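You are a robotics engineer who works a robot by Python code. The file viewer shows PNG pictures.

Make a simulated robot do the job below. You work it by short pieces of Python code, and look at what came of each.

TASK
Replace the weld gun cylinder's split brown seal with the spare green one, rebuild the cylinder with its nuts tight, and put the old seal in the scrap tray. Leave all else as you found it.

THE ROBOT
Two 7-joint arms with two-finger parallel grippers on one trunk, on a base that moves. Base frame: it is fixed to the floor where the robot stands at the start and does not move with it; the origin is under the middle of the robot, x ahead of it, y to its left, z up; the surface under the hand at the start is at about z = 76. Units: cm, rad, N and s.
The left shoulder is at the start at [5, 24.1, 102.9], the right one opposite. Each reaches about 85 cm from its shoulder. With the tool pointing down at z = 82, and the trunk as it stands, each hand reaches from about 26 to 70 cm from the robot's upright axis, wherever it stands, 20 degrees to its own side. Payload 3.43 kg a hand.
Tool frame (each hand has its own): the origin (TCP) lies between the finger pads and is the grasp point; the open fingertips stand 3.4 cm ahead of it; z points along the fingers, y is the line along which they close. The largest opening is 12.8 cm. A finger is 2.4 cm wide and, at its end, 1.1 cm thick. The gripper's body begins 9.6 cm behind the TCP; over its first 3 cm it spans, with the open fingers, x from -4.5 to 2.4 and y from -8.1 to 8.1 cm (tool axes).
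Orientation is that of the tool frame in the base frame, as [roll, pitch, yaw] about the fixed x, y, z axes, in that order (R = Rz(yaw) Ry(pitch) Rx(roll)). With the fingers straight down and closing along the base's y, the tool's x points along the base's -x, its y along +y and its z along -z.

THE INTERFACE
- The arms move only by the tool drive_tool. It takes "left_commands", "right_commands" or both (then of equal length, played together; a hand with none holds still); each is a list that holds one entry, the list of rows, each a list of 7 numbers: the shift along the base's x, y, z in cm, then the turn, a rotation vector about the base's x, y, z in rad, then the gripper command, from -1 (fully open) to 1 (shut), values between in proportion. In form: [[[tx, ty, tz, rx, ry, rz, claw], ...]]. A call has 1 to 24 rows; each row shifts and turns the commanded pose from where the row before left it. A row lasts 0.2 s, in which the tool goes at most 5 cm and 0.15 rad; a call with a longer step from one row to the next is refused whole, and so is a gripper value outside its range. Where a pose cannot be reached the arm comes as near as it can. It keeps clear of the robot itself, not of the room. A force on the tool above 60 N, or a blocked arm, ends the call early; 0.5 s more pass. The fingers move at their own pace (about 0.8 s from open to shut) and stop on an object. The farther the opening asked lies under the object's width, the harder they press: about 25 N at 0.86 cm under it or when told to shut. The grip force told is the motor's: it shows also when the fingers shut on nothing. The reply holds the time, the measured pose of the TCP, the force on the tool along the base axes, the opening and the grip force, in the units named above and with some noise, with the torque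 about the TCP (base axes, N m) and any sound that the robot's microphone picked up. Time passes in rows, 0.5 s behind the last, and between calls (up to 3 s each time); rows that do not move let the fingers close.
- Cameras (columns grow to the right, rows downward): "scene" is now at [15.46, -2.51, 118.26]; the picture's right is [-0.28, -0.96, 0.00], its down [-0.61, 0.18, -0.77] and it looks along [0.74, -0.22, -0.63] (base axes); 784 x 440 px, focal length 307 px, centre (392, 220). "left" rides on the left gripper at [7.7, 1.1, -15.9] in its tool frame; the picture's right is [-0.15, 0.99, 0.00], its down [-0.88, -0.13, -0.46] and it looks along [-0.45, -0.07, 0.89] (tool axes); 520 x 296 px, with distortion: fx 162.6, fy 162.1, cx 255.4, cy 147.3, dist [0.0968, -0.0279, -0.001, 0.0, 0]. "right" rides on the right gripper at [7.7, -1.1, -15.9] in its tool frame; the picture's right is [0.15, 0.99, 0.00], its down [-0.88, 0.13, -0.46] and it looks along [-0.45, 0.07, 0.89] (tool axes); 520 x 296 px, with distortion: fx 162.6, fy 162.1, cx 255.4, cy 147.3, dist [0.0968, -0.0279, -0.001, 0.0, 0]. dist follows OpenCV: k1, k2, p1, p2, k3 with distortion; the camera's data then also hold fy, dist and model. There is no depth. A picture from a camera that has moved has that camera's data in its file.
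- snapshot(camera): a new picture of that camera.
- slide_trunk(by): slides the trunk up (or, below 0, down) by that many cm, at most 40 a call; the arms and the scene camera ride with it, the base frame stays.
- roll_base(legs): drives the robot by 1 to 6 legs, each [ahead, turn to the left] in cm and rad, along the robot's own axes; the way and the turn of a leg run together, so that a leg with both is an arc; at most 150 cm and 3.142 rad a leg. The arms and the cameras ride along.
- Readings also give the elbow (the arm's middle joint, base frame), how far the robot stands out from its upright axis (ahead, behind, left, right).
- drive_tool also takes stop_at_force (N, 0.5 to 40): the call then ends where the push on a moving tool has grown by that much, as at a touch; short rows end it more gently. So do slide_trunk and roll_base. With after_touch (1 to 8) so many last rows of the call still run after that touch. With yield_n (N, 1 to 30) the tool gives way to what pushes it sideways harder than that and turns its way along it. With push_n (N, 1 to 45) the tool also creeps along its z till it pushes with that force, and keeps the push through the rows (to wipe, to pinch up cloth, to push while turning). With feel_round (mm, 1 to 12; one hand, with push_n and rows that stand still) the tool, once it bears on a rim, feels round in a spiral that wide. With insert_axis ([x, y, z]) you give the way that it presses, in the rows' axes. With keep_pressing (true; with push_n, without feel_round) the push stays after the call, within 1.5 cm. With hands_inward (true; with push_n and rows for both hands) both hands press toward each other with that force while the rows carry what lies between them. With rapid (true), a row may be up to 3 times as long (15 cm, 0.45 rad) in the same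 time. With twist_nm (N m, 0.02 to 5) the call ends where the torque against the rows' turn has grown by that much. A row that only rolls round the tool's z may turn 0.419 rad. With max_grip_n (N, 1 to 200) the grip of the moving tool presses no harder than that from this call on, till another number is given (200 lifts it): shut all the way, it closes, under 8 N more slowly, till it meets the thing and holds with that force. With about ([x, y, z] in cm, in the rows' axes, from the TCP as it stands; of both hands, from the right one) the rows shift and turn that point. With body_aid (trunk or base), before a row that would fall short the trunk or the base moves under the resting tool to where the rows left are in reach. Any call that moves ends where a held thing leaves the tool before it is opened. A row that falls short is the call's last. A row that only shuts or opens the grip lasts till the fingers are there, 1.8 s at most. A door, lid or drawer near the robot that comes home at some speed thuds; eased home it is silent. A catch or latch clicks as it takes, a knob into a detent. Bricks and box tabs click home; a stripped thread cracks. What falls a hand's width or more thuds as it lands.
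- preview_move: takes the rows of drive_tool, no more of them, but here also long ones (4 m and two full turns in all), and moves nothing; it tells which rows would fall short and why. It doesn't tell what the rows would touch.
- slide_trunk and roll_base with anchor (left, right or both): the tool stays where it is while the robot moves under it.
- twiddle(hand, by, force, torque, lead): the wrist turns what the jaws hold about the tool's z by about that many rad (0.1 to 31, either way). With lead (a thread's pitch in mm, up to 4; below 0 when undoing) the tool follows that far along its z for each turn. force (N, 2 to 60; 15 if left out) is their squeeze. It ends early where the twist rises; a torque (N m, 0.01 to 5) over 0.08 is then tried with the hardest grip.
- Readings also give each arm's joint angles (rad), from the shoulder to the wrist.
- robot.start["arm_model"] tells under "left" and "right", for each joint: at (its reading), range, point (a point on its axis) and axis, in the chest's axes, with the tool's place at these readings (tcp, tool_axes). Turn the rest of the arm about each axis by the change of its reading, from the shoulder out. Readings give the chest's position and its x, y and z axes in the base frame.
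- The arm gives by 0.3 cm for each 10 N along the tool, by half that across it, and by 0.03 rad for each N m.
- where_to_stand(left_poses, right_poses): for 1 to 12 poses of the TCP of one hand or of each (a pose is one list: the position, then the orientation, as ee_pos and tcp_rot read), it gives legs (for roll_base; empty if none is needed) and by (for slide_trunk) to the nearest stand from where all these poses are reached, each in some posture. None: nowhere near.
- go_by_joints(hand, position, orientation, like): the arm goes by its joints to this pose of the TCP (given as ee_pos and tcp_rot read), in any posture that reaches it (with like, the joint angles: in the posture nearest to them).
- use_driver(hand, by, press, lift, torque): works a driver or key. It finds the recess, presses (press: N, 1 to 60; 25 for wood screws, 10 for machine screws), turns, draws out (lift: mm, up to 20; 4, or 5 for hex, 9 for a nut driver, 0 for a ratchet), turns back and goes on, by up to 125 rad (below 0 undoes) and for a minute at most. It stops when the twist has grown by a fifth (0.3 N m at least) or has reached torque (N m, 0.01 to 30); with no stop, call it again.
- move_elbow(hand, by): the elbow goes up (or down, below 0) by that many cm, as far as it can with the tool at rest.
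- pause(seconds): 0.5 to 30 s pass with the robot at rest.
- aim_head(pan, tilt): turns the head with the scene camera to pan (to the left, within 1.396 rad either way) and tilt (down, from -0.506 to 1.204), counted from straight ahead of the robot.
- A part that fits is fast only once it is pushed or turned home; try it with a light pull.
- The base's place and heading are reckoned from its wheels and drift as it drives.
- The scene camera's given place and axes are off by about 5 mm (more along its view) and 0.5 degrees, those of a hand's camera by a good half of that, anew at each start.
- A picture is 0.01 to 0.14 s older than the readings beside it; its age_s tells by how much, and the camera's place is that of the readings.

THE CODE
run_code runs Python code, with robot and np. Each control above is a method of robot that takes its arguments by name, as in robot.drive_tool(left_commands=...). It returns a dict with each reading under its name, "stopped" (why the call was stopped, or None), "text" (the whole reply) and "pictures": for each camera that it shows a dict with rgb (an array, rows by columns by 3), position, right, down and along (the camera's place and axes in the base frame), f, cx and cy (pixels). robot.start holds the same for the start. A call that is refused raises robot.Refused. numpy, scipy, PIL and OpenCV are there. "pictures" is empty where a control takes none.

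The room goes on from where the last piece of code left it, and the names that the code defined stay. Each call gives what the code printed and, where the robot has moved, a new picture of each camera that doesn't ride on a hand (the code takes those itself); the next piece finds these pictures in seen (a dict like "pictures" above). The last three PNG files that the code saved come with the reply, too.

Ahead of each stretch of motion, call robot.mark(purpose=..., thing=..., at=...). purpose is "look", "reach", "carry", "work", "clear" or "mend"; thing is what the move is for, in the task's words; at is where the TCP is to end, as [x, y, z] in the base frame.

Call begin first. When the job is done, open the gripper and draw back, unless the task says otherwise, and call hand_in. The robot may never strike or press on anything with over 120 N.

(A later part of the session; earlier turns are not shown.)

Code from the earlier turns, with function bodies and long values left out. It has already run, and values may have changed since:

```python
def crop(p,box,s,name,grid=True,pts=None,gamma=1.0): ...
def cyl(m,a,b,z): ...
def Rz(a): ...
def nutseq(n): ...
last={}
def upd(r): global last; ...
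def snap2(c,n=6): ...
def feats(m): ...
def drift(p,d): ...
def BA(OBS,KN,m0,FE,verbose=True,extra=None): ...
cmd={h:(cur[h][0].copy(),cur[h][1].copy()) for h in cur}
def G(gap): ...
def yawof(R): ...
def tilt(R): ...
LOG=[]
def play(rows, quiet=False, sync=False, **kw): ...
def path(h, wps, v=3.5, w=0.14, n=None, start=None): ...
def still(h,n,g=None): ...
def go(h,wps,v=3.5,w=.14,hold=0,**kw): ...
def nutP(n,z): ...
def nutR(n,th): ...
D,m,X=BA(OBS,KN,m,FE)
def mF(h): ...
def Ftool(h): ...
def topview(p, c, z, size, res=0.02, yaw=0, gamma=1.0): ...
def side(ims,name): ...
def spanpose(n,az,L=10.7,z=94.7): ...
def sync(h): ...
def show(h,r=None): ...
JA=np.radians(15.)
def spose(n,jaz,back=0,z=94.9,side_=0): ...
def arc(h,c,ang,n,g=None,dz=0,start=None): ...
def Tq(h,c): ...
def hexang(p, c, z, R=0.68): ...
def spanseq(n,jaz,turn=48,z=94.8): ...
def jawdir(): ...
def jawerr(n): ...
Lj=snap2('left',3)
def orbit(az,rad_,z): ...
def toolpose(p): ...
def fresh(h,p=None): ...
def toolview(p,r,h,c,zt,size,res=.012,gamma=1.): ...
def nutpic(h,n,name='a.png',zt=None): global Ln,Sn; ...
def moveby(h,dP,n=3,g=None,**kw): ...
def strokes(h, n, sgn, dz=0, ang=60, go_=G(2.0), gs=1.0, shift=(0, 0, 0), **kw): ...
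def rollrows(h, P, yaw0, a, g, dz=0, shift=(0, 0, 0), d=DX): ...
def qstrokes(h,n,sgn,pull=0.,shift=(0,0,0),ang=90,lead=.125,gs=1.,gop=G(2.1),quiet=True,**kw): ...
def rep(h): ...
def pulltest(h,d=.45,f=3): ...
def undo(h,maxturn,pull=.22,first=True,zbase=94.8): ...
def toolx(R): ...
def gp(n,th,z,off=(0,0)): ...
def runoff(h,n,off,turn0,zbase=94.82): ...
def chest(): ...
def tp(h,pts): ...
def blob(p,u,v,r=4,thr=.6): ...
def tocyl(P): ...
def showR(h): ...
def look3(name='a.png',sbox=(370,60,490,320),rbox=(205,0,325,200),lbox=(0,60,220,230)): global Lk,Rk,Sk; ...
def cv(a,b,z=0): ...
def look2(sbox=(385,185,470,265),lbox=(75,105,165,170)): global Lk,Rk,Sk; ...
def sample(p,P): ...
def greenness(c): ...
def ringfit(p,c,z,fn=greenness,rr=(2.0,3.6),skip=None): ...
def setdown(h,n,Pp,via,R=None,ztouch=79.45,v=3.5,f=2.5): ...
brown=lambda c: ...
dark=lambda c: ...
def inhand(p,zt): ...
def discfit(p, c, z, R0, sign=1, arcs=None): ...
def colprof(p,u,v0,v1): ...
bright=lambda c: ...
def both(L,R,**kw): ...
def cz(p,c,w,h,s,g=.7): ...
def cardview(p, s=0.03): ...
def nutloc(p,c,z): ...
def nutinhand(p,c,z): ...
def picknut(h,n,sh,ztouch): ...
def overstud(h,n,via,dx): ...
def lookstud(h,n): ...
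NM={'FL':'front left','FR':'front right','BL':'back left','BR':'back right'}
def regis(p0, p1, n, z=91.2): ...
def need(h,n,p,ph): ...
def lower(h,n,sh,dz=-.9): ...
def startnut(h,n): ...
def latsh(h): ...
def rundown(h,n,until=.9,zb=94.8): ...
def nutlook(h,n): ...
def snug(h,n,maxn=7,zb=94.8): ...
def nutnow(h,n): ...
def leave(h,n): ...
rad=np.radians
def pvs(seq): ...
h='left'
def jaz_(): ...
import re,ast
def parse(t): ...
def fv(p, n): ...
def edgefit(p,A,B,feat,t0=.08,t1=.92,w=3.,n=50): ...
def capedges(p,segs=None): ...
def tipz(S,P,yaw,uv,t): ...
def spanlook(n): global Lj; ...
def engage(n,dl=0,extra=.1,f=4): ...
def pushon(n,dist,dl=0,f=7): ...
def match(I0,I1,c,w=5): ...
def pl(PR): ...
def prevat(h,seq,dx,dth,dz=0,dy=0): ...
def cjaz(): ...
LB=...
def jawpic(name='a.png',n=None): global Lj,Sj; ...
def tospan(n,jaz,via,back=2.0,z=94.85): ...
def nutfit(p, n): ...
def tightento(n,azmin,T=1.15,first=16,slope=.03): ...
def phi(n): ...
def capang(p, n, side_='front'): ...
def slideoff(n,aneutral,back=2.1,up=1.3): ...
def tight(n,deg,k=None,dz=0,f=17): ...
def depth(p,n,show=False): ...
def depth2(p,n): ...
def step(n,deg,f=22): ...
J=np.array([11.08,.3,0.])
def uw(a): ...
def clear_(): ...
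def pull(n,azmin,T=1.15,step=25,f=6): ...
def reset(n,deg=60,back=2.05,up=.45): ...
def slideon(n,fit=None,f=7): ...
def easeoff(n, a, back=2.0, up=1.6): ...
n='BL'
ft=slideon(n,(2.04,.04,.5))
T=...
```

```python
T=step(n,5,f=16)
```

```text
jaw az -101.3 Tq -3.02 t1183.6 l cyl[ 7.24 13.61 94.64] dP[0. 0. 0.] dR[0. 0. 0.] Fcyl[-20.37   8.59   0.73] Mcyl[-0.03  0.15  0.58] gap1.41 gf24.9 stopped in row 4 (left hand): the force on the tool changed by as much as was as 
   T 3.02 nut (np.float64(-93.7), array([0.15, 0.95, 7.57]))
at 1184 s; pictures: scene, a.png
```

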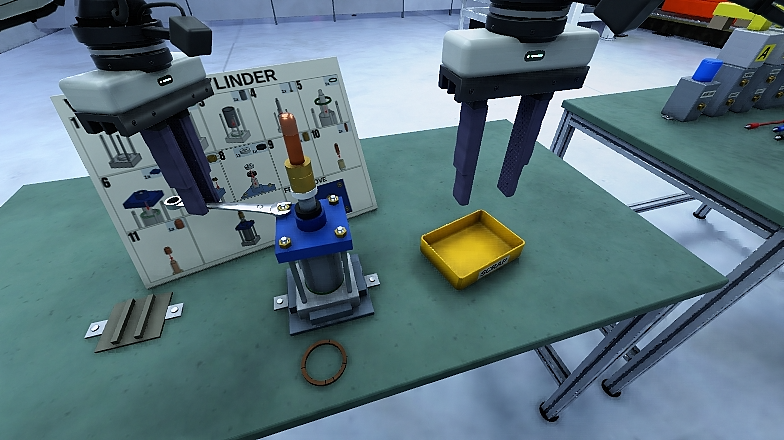

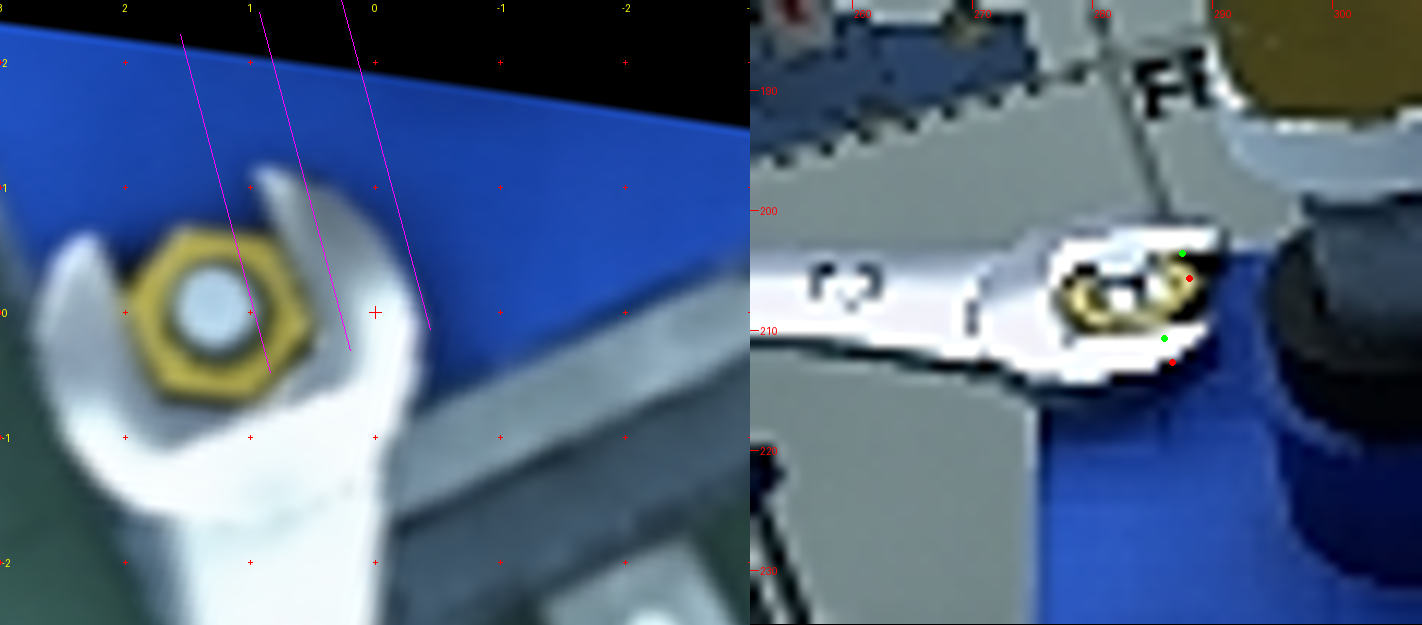

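```python
print([l for t in LOG[-30:] for l in t.split('\n') if re.search('sound|heard|crack|click|thud|micro',l)])
if easeoff('BL',-93.):
    tospan('FR',13,[spose('BL',-62,3.2,96.8),spose('FL',-40,3,96.8),spose('FL',-5,3.5,96.8)],z=94.85);print(phi('FR'))
```

```text
[]
Tq 0.08 t1185.0 l cyl[ 6.71 13.71 94.63] dP[ 0.16 -0.27 -0.01] dR[-0.1  -0.12 -1.06] Fcyl[-1.21  0.23 -1.52] Mcyl[ 0.1  -0.01 -0.21] gap1.25 gf25.1  
t1186.6 l cyl[ 6.69 15.83 96.16] dP[ 0.14 -0.11 -0.08] dR[-0.21 -0.27 -0.71] Fcyl[-0.68 -0.17 -0.4 ] Mcyl[ 0.   -0.02  0.01] gap1.25 gf25.1  
t1190.5 l cyl[-16.07  -3.94  94.69] dP[ 0.27 -0.27 -0.16] dR[ 0.33  0.16 -0.66] Fcyl[ 0.22  0.17 -0.96] Mcyl[ 0.05  0.02 -0.01] gap1.25 gf25.2  
cam [-16.05  -3.88  94.87] jaw az 12.4 err [1.79 0.41]
(np.float64(12.4), array([ 1.81,  0.44, -0.  ]))
at 1191 s; pictures: scene, a.png
```

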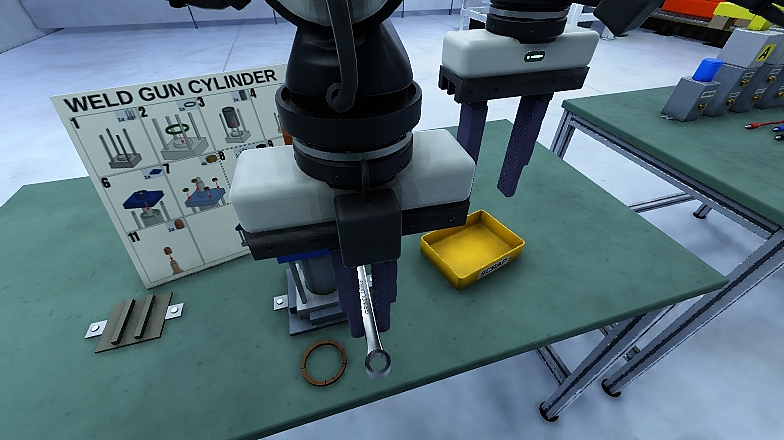

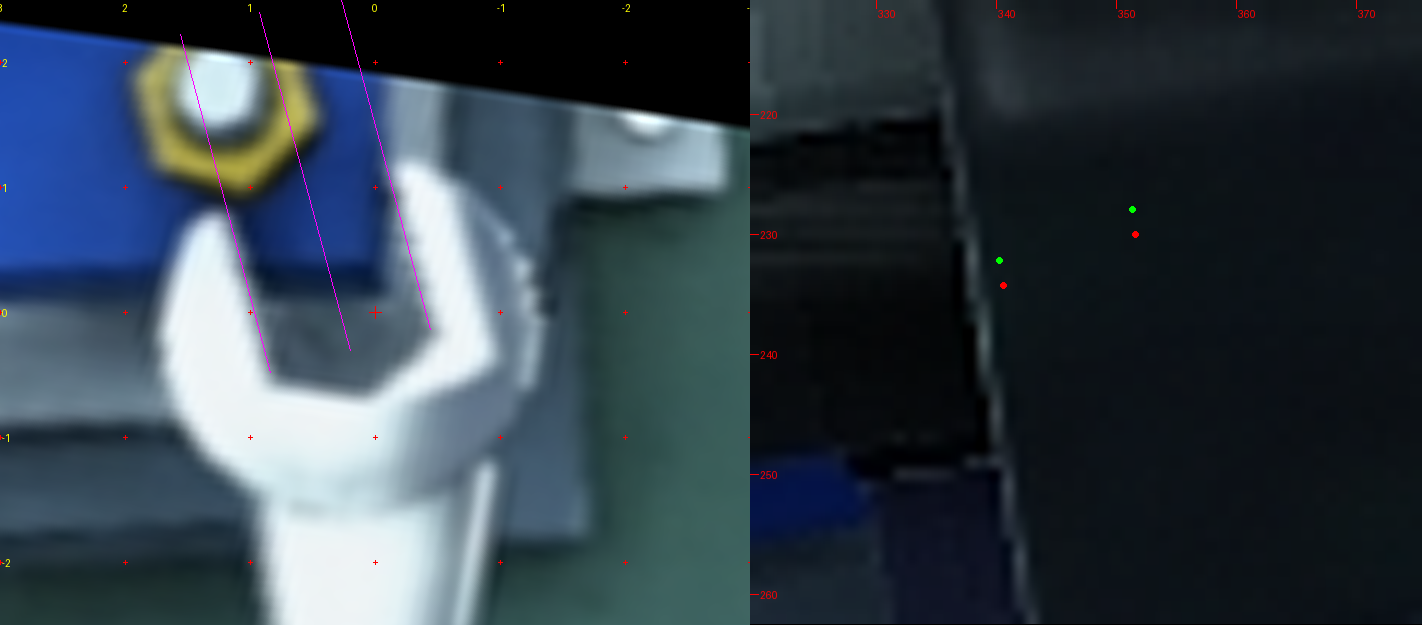

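```python
n='FR';ZS=94.82
robot.mark(purpose='work',thing='front right nut, with the spanner',at=[float(x) for x in spose(n,0,0,94.7)[0]])
ft=slideon(n,(1.83,.45,0.))
if abs(ft[0])<.2:
    print(phi(n));T=step(n,13,f=20)
```

```text
t1192.6 l cyl[-14.43  -2.94  94.76] dP[ 0.17 -0.12 -0.04] dR[ 0.33  0.16 -0.77] Fcyl[-2.33 -0.16 -0.8 ] Mcyl[ 0.    0.08 -0.01] gap1.25 gf25.2  
cam [-14.4   -3.05  94.95] jaw az 12.3 err [ 0.   -0.04]
nut in jaw [ 0.02 -0.   -0.52]
(np.float64(11.8), array([ 0.02, -0.  , -0.52]))
jaw az 0.3 Tq -2.41 t1194.4 l cyl[-14.23  -1.14  94.79] dP[ 0.06 -0.81 -0.01] dR[-0.99  0.2   0.25] Fcyl[ -5.37 -16.12  -2.86] Mcyl[-0.47  0.21  0.53] gap1.28 gf24.3  
   T 2.41 nut (np.float64(6.7), array([0.08, 0.54, 6.44]))
at 1194 s; pictures: scene, a.png
```

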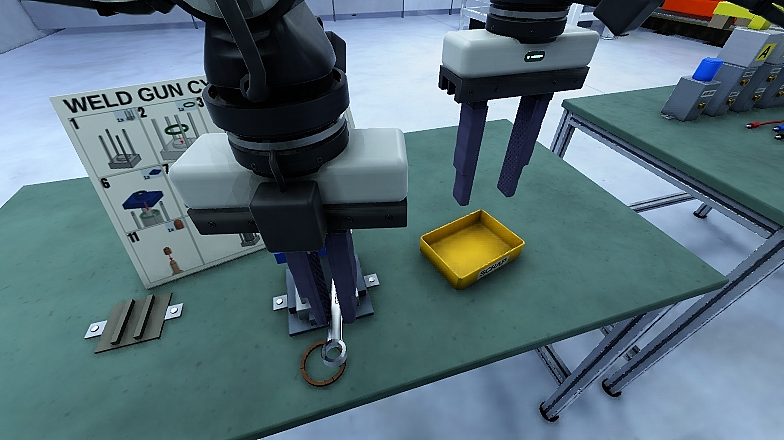

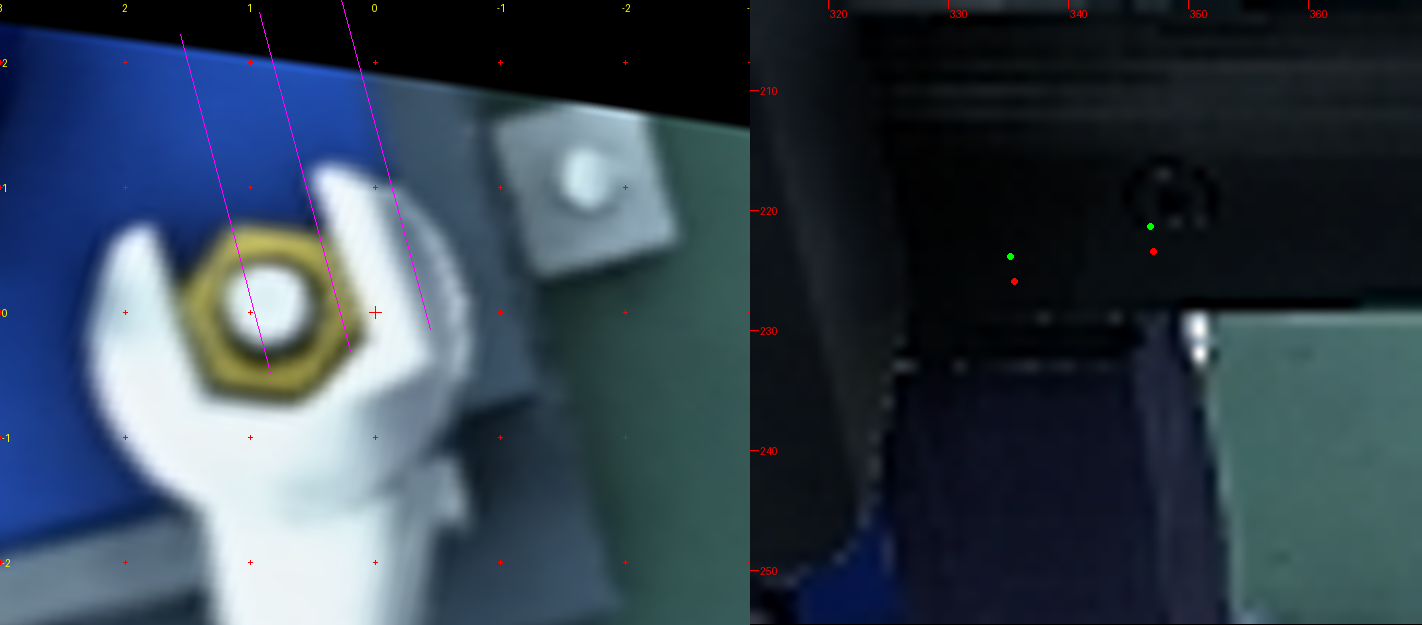

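```python
T=step(n,6,f=9)
```

```text
jaw az -5.4 Tq -2.42 t1195.6 l cyl[-14.05  -0.25  94.78] dP[-0.08 -1.03 -0.02] dR[-1.2   0.33  0.58] Fcyl[ -6.47 -15.41  -0.71] Mcyl[-0.44  0.24  0.57] gap1.31 gf25.3  
   T 2.42 nut (np.float64(1.4), array([0.1 , 0.61, 6.82]))
at 1196 s; pictures: scene, a.png
```

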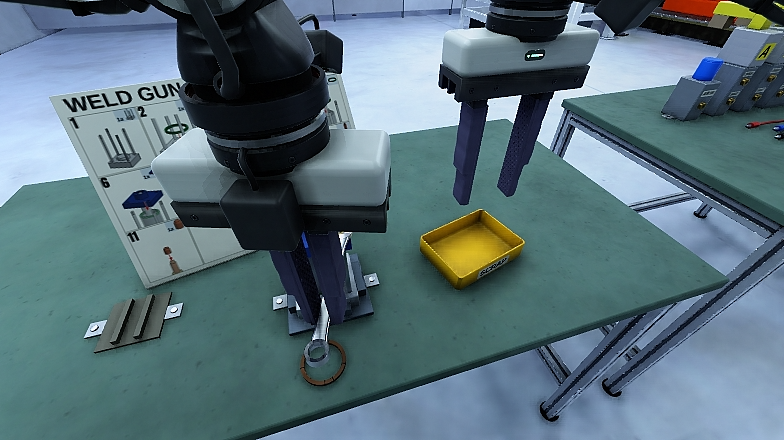

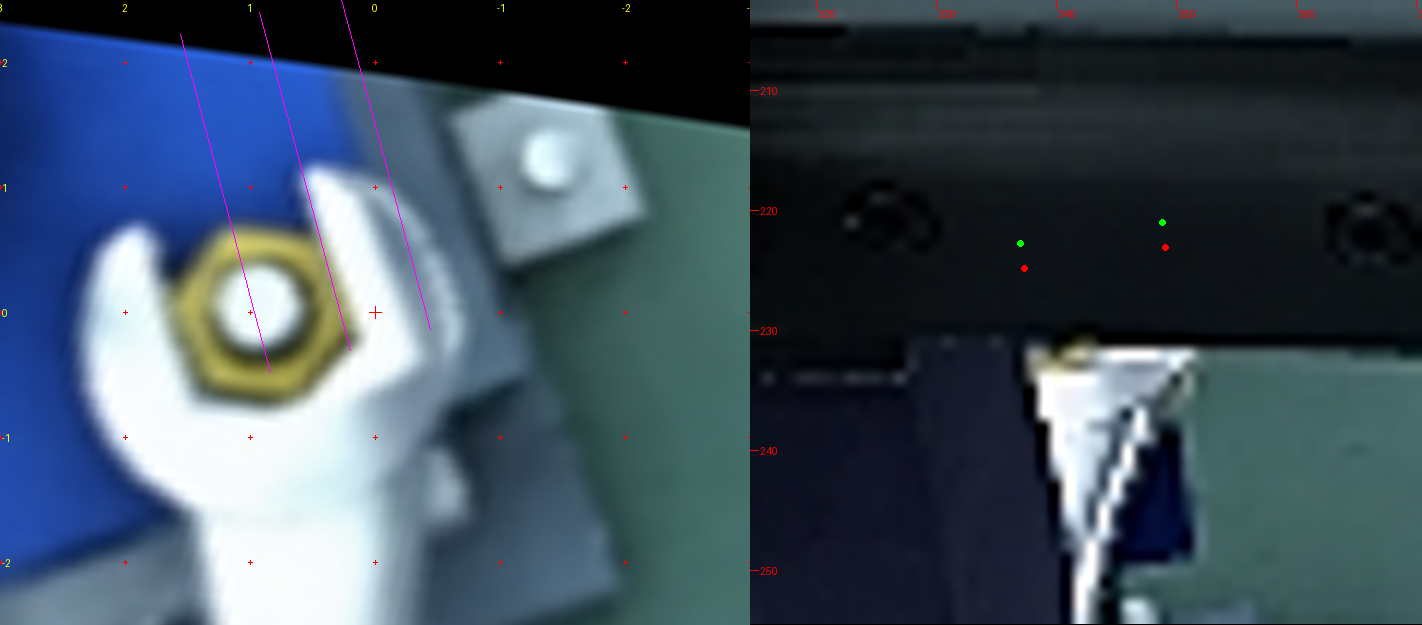

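```python
T=step(n,8,f=8)
if not last['stopped'] and 2.2<T<2.9: T=step(n,8,f=8)
print([l for t in LOG[-8:] for l in t.split('\n') if re.search('sound|heard|crack|click|thud|micro',l)])
```

```text
jaw az -13.7 Tq -2.69 t1197.0 l cyl[-13.46   1.2   94.81] dP[-0.1  -1.    0.01] dR[-1.45  0.41  0.27] Fcyl[ -8.02 -17.19  -0.96] Mcyl[-0.5   0.38  0.58] gap1.34 gf25.0  
   T 2.69 nut (np.float64(-6.6), array([0.08, 0.64, 7.07]))
jaw az -21.8 Tq -2.83 t1198.5 l cyl[-12.78   2.58  94.91] dP[-0.24 -0.94  0.11] dR[-1.25  0.58  0.25] Fcyl[-10.87 -16.86  -0.82] Mcyl[-0.5   0.38  0.59] gap1.35 gf24.6  
   T 2.83 nut (np.float64(-14.7), array([0.09, 0.7 , 6.84]))
[]
at 1199 s; pictures: scene, a.png
```

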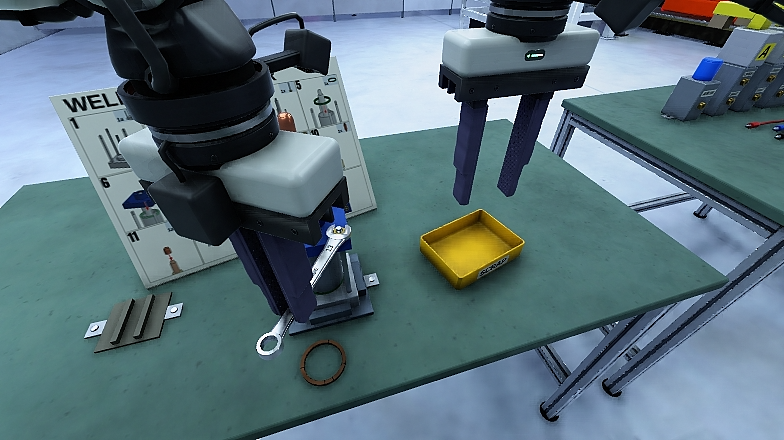

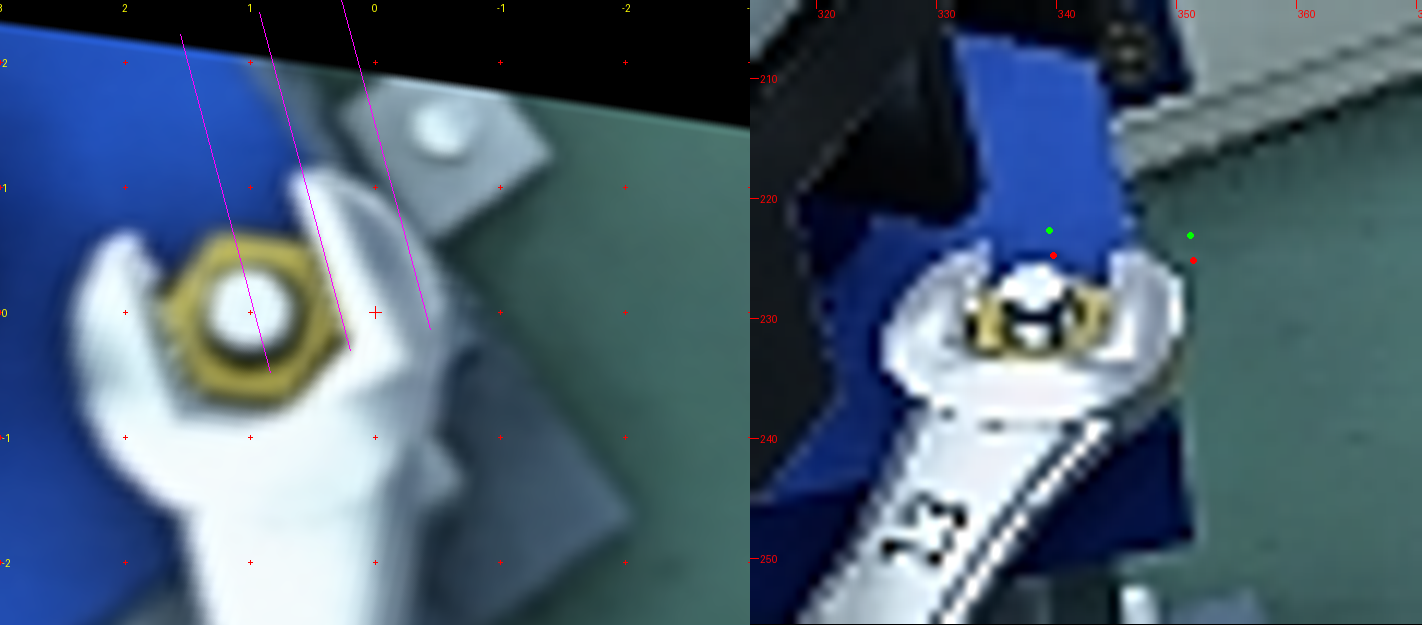

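```python
print(LOG[-1][-700:])
for i in range(2):
    r=upd(robot.pause(seconds=2.));LOG.append(r['text']);print(r['time_s'],'T %.2f'%-Tq(h,nutP(n,0)),end=' ');showR(h)
jawpic('a.png');fresh(h,Lj);print(phi(n))
```

```text
bow: [51.43, 19.85, 117.54]
right_ee_pos: [41.33, -33.52, 97.94]
right_tcp_rot: [-3.14, -0.001, 2.893]
right_force: [-1.1, -0.4, 0.5]
right_mean force: [0.03, 0.2, -0.17]
right_moment: [0.0, 0.01, 0.0]
right_finger_gap: 5.06
right_grip_force: 0.1
right_joint angles: [1.962, 0.468, -1.513, 1.539, -1.222, 1.81, -2.304]
right_elbow: [16.22, -47.99, 113.62]
left joints allow a turn about the tool's z of: [4.189, -2.618]
trunk travel left (down, up): [-20.0, 20.2]
robot x, y, heading: [7.55, -0.77, -0.535]
stands out: [50.3, 28.0, 45.7, 42.7]
chest position: [7.7, -0.85, 102.89]
chest axes: [[0.8612, -0.5083, 0.0005], [0.5082, 0.8612, 0.0019], [-0.0014, -0.0014, 1.0]]
head pan, tilt: [0.0, 0.721]
1200.5 T 2.68 t1200.5 l cyl[-12.76   2.63  94.94] dP[-0.21 -0.88  0.14] dR[-1.17  0.31  0.3 ] Fcyl[-10.39 -15.7   -0.02] Mcyl[-0.43  0.35  0.58] gap1.33 gf25.6  
1202.5 T 2.61 t1202.5 l cyl[-12.73   2.74  94.96] dP[-0.19 -0.77  0.16] dR[-1.17  0.31  0.3 ] Fcyl[ -9.91 -15.24  -0.26] Mcyl[-0.41  0.33  0.57] gap1.33 gf24.1  
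(np.float64(-15.4), array([0.07, 0.61, 6.08]))
at 1203 s; pictures: scene, a.png
```

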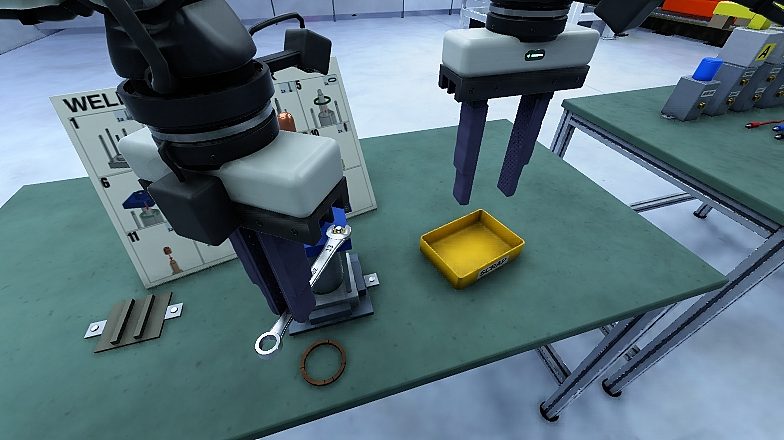

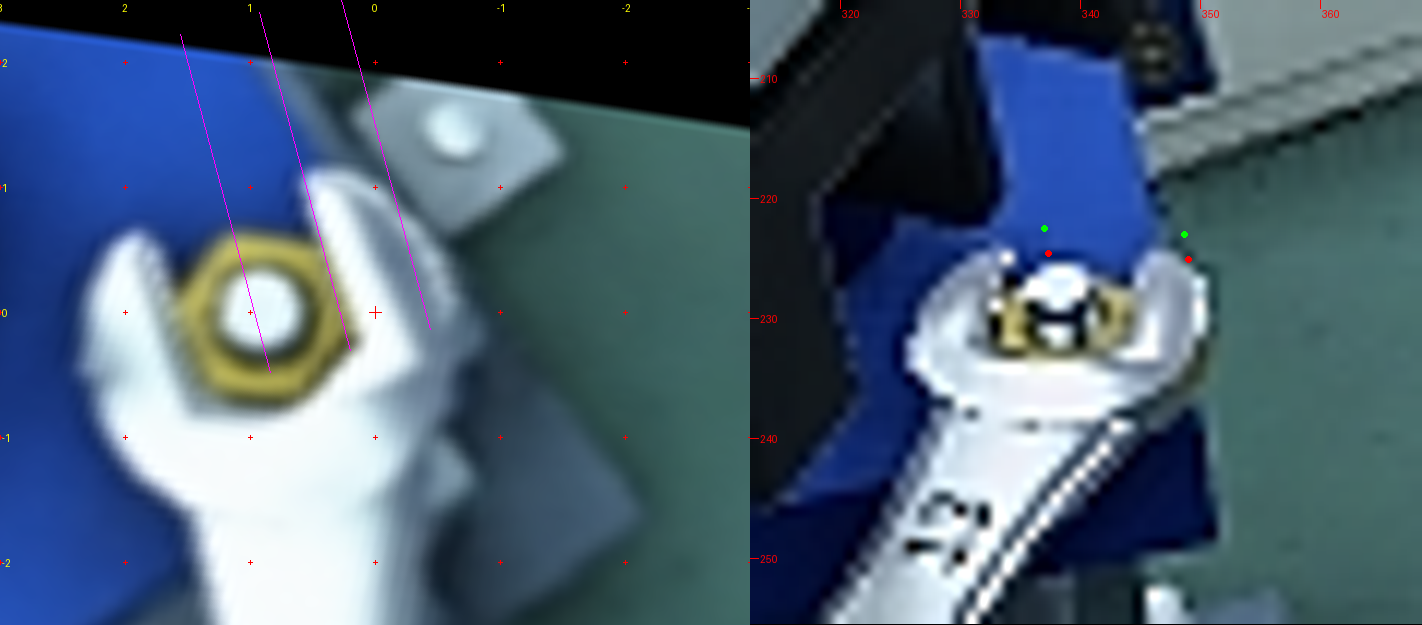

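```python
robot.mark(purpose='mend',thing='front right nut, with the spanner',at=[float(x) for x in spose(n,20,0,94.8)[0]])
print(cjaz())
for d_ in(-18,-8,-8):
    T=step(n,d_,f=40)
    if last['stopped']: break
```

```text
-22.0
jaw az -5.7 Tq 2.09 t1204.7 l cyl[-13.63   0.61  94.64] dP[ 0.46  0.2  -0.16] dR[ 1.26 -0.82 -1.65] Fcyl[ 8.45 11.49  1.41] Mcyl[ 0.4  -0.2  -0.57] gap1.32 gf25.0  
   T -2.09 nut (np.float64(-10.9), array([-0.14, -0.5 , -5.36]))
jaw az 2.0 Tq 2.11 t1206.1 l cyl[-14.1   -0.82  94.64] dP[ 0.34  0.27 -0.16] dR[ 1.71 -0.66 -1.97] Fcyl[ 4.53 13.35 -0.67] Mcyl[ 0.35 -0.21 -0.56] gap1.31 gf24.7  
   T -2.11 nut (np.float64(-3.2), array([-0.13, -0.48, -5.22]))
jaw az 10.3 Tq 1.99 t1207.5 l cyl[-14.36  -2.23  94.73] dP[ 0.24  0.4  -0.07] dR[ 1.29 -0.14 -1.72] Fcyl[ 2.39 12.39  0.11] Mcyl[ 0.32 -0.09 -0.6 ] gap1.31 gf25.4  
   T -1.99 nut (np.float64(4.9), array([-0.13, -0.49, -5.63]))
at 1208 s; pictures: scene, a.png
```

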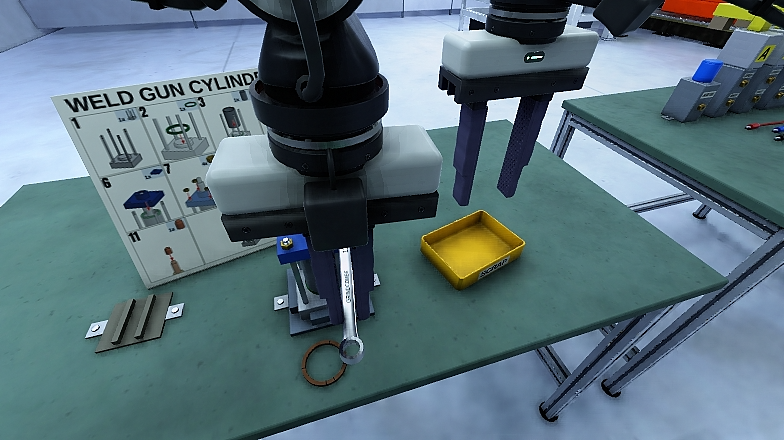

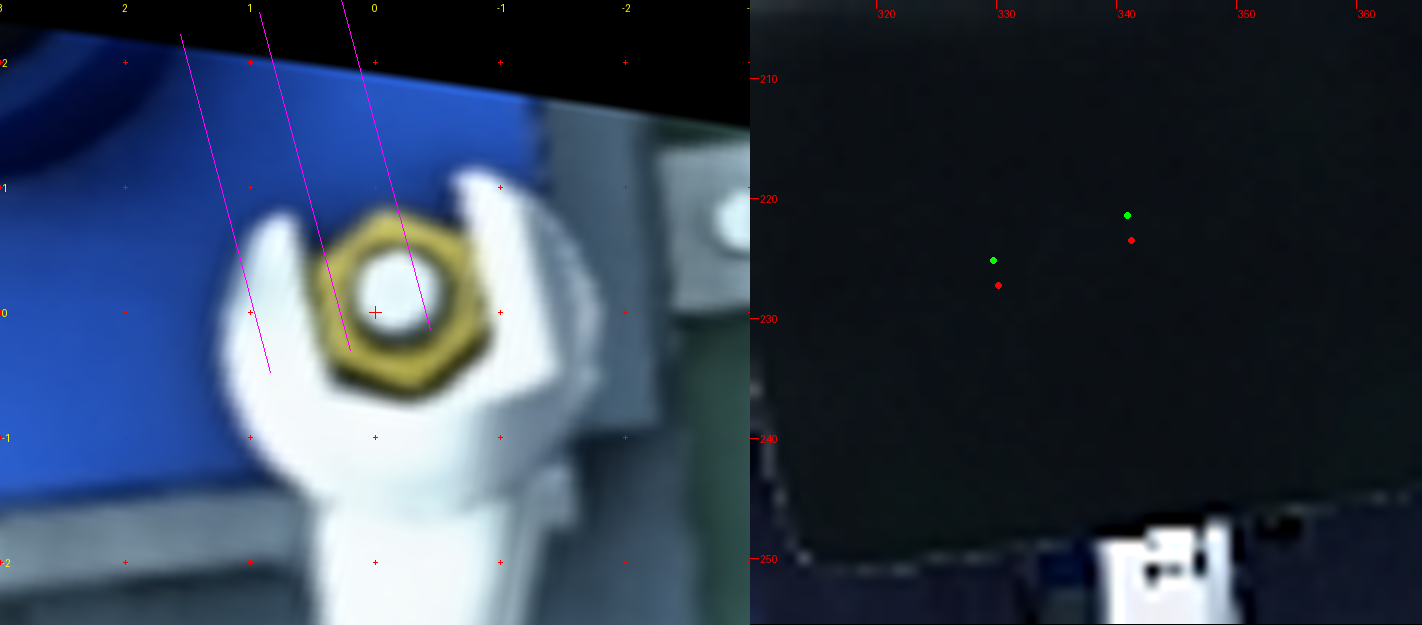

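```python
robot.mark(purpose='work',thing='front right nut, with the spanner',at=[float(x) for x in spose(n,-42,0,94.8)[0]])
T=step(n,36,f=40)
if not last['stopped']: T=step(n,9,f=12)
```

```text
jaw az -23.6 Tq -2.91 t1211.1 l cyl[-12.68   2.79  94.8 ] dP[-0.37 -1.04 -0.  ] dR[-0.98  0.57  0.36] Fcyl[-12.61 -16.55  -2.74] Mcyl[-0.44  0.45  0.59] gap1.35 gf24.8  
   T 2.91 nut (np.float64(-15.9), array([0.2 , 0.72, 7.6 ]))
jaw az -32.6 Tq -3.16 t1212.7 l cyl[-11.58   4.25  94.82] dP[-0.42 -0.87  0.02] dR[-1.07  1.01  0.42] Fcyl[-15.22 -16.73  -2.37] Mcyl[-0.47  0.56  0.63] gap1.36 gf25.3  
   T 3.16 nut (np.float64(-24.1), array([0.22, 0.78, 8.48]))
at 1213 s; pictures: scene, a.png
```

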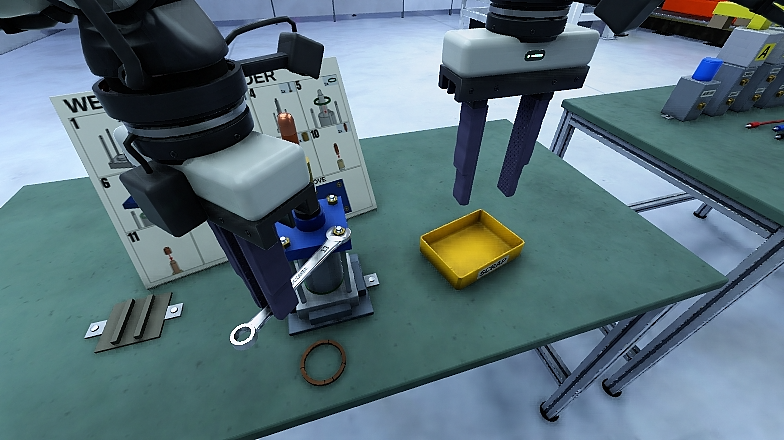

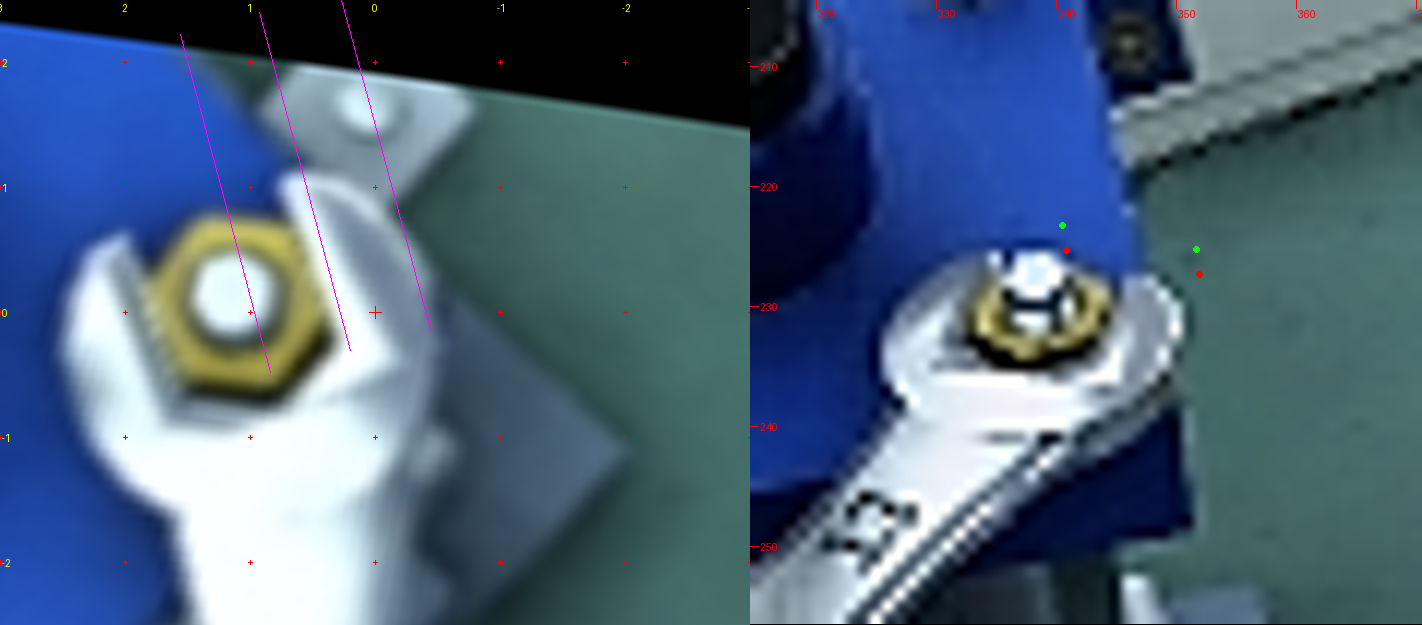

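```python
T=step(n,10,f=12)
```

```text
jaw az -42.9 Tq -3.26 t1214.3 l cyl[-10.25   5.45  94.73] dP[-0.61 -0.87 -0.07] dR[-0.95  1.2   0.11] Fcyl[-17.78 -15.82  -0.87] Mcyl[-0.45  0.48  0.6 ] gap1.43 gf25.3  
   T 3.26 nut (np.float64(-33.4), array([0.23, 1.  , 9.39]))
at 1214 s; pictures: scene, a.png
```

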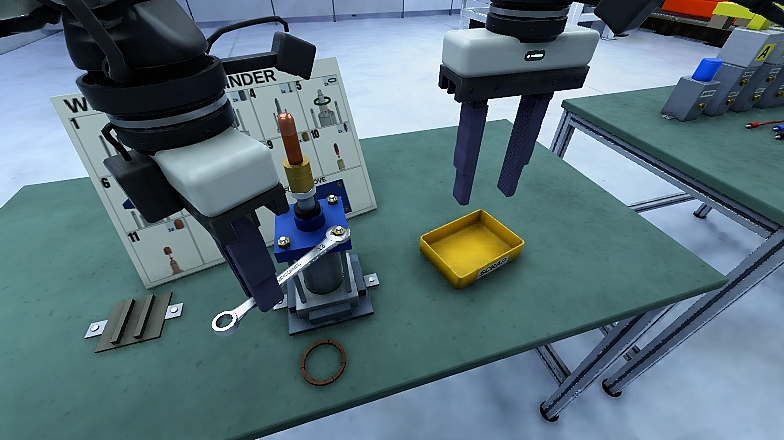

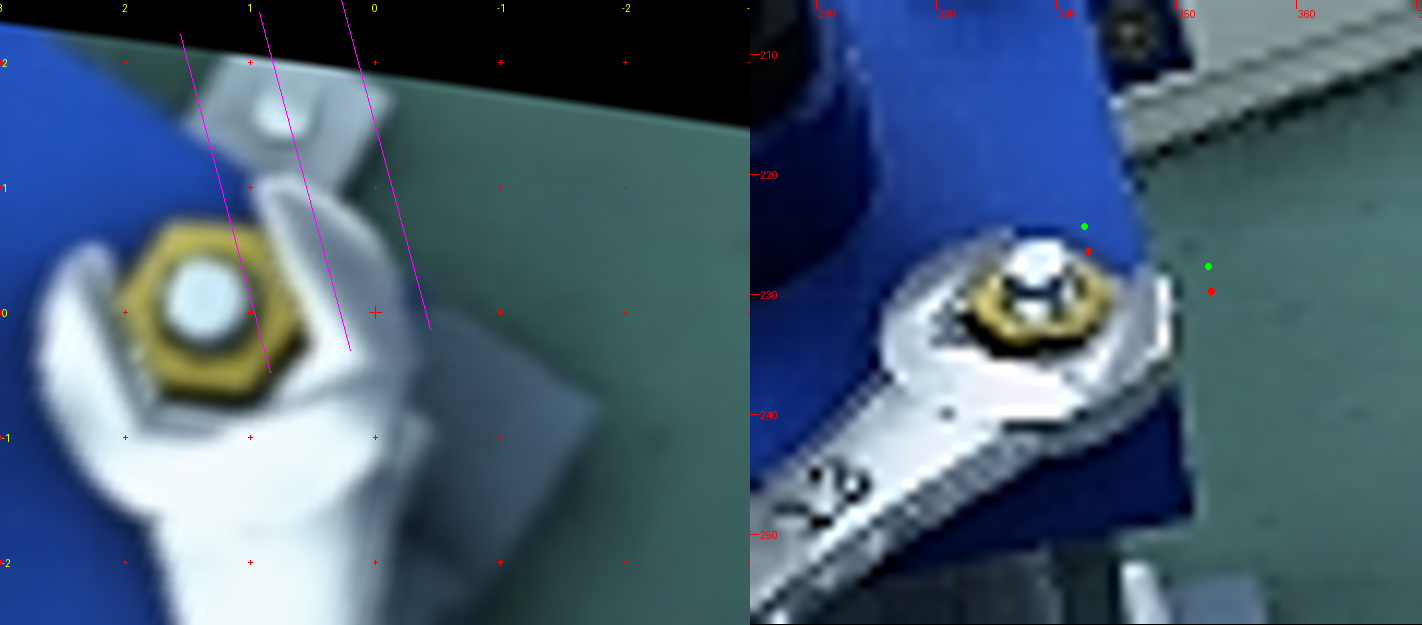

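```python
T=step(n,4.5,f=11)
print([l for t in LOG[-8:] for l in t.split('\n') if re.search('sound|heard|crack|click|thud|micro',l)])
```

```text
jaw az -47.2 Tq -3.41 t1215.5 l cyl[-9.62  5.94 94.78] dP[-0.72 -0.83 -0.02] dR[-0.93  1.17  0.25] Fcyl[-20.06 -13.95  -1.9 ] Mcyl[-0.39  0.53  0.67] gap1.44 gf24.7  
   T 3.41 nut (np.float64(-37.2), array([ 0.22,  1.03, 10.13]))
[]
at 1216 s; pictures: scene, a.png
```

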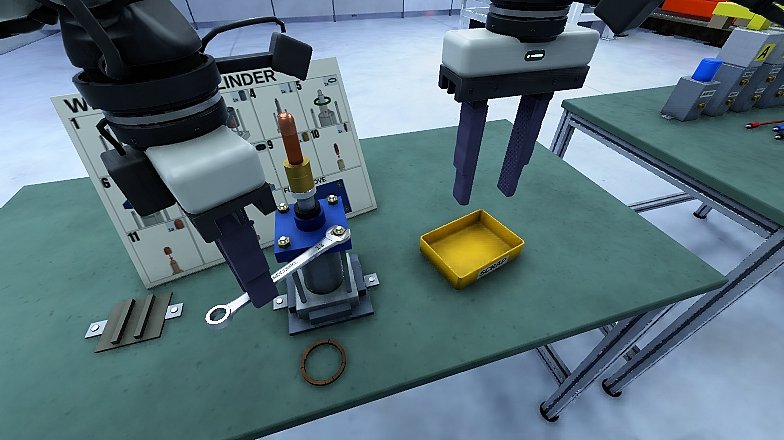

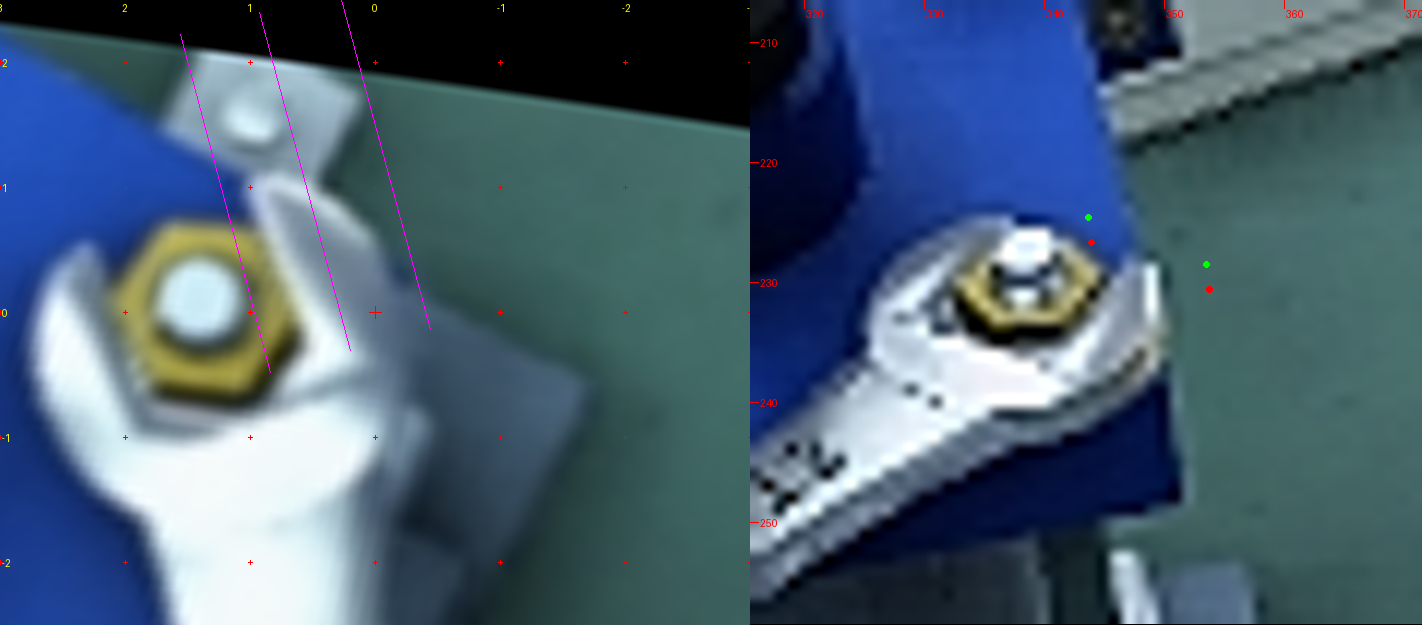

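```python
FRend=phi('FR');
if easeoff('FR',-35.5):
    tospan('FL',-58,[spose('FR',-40,4.2,96.7,side_=-.6),spose('FL',-50,3.6,96.7,side_=-1.5)],z=94.85);print(phi('FL'))
```

```text
Tq 0.09 t1217.0 l cyl[-10.54   5.05  94.75] dP[ 0.14 -0.09 -0.05] dR[ 0.46 -0.11 -0.58] Fcyl[-2.43  5.77  1.23] Mcyl[ 0.02 -0.05  0.12] gap1.19 gf25.0  
cam [-10.65   5.12  94.8 ] jaw az -36.1 err [0.12 0.1 ]
at 1217 s; pictures: scene, a.png
```

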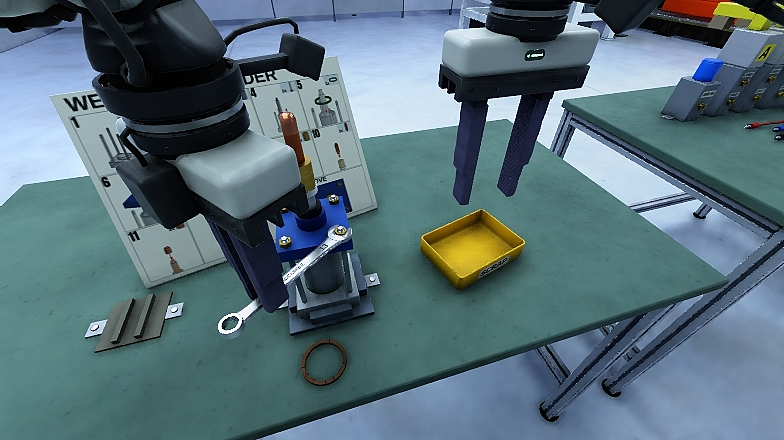

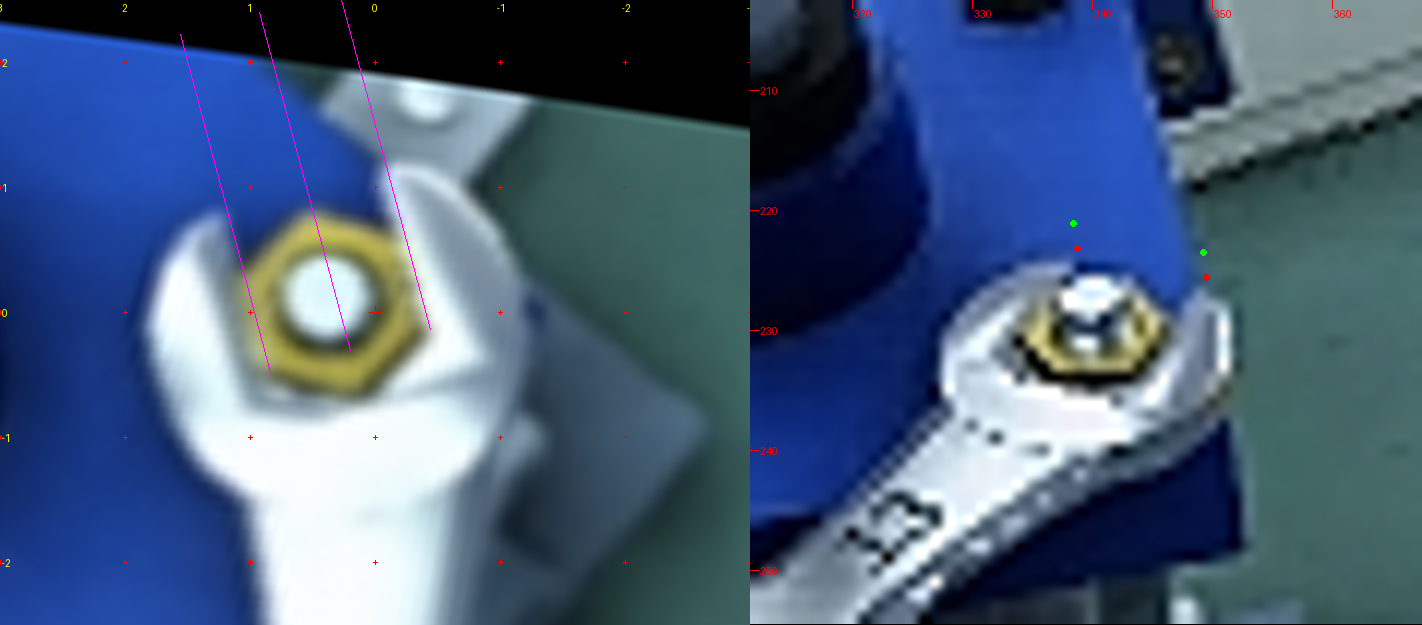

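```python
d,nrm=jawdir();P0,R0=cmd[h]
r=go(h,[(P0-1.2*d+[0,0,.15],R0,1.),(P0-2.1*d+[0,0,1.7],R0,1.)],v=1.5,quiet=True,stop_at_force=14);showR(h)
if not r['stopped']:
    tospan('FL',-58,[spose('FL',-48,3.6,96.7,side_=-2.)],z=94.9);print(phi('FL'))
```

```text
t1218.2 l cyl[-10.84   5.2   94.71] dP[0. 0. 0.] dR[0. 0. 0.] Fcyl[ 1.09 -0.25  1.  ] Mcyl[-0.08 -0.12  0.06] gap1.19 gf25.0 stopped in row 3 (left hand): the force on the tool changed by as much as was as
at 1218 s; pictures: scene
```

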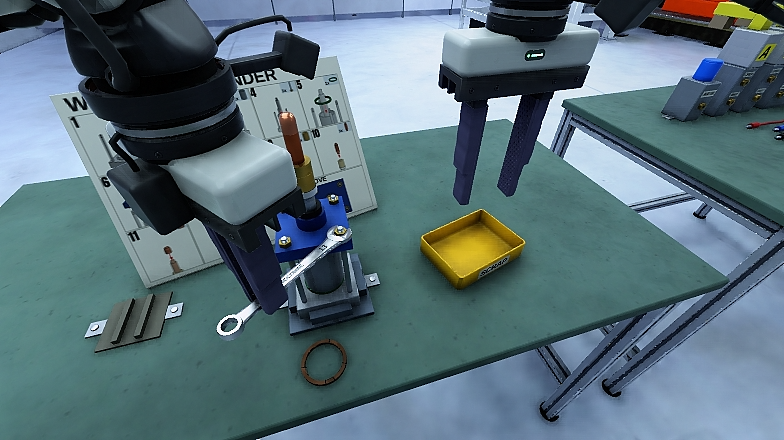

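```python
spanlook('FR');print(phi('FR'));Rw=snap2('right',5);Sw=snap2('scene',5)
side([crop(Sw,(205,205,365,345),5,None,gamma=.8),cz(Rw,cyl(m,-6,0,91.5),45,45,8)],'b.png')
side([toolview(LB,last,'left',(5,0),3.0,(22,6),.025)[0],toolview(Lj,last,'left',(5,0),3.0,(22,6),.025)[0],crop(LB,(215,100,295,190),8,None),crop(Lj,(215,100,295,190),8,None)],'c.png')
```

```text
cam [-10.79   5.16  94.86] jaw az -35.4 err [0.23 0.02]
(np.float64(-36.9), array([ 0.09,  0.03, -1.43]))
at 1218 s; pictures: a.png, b.png, c.png
```

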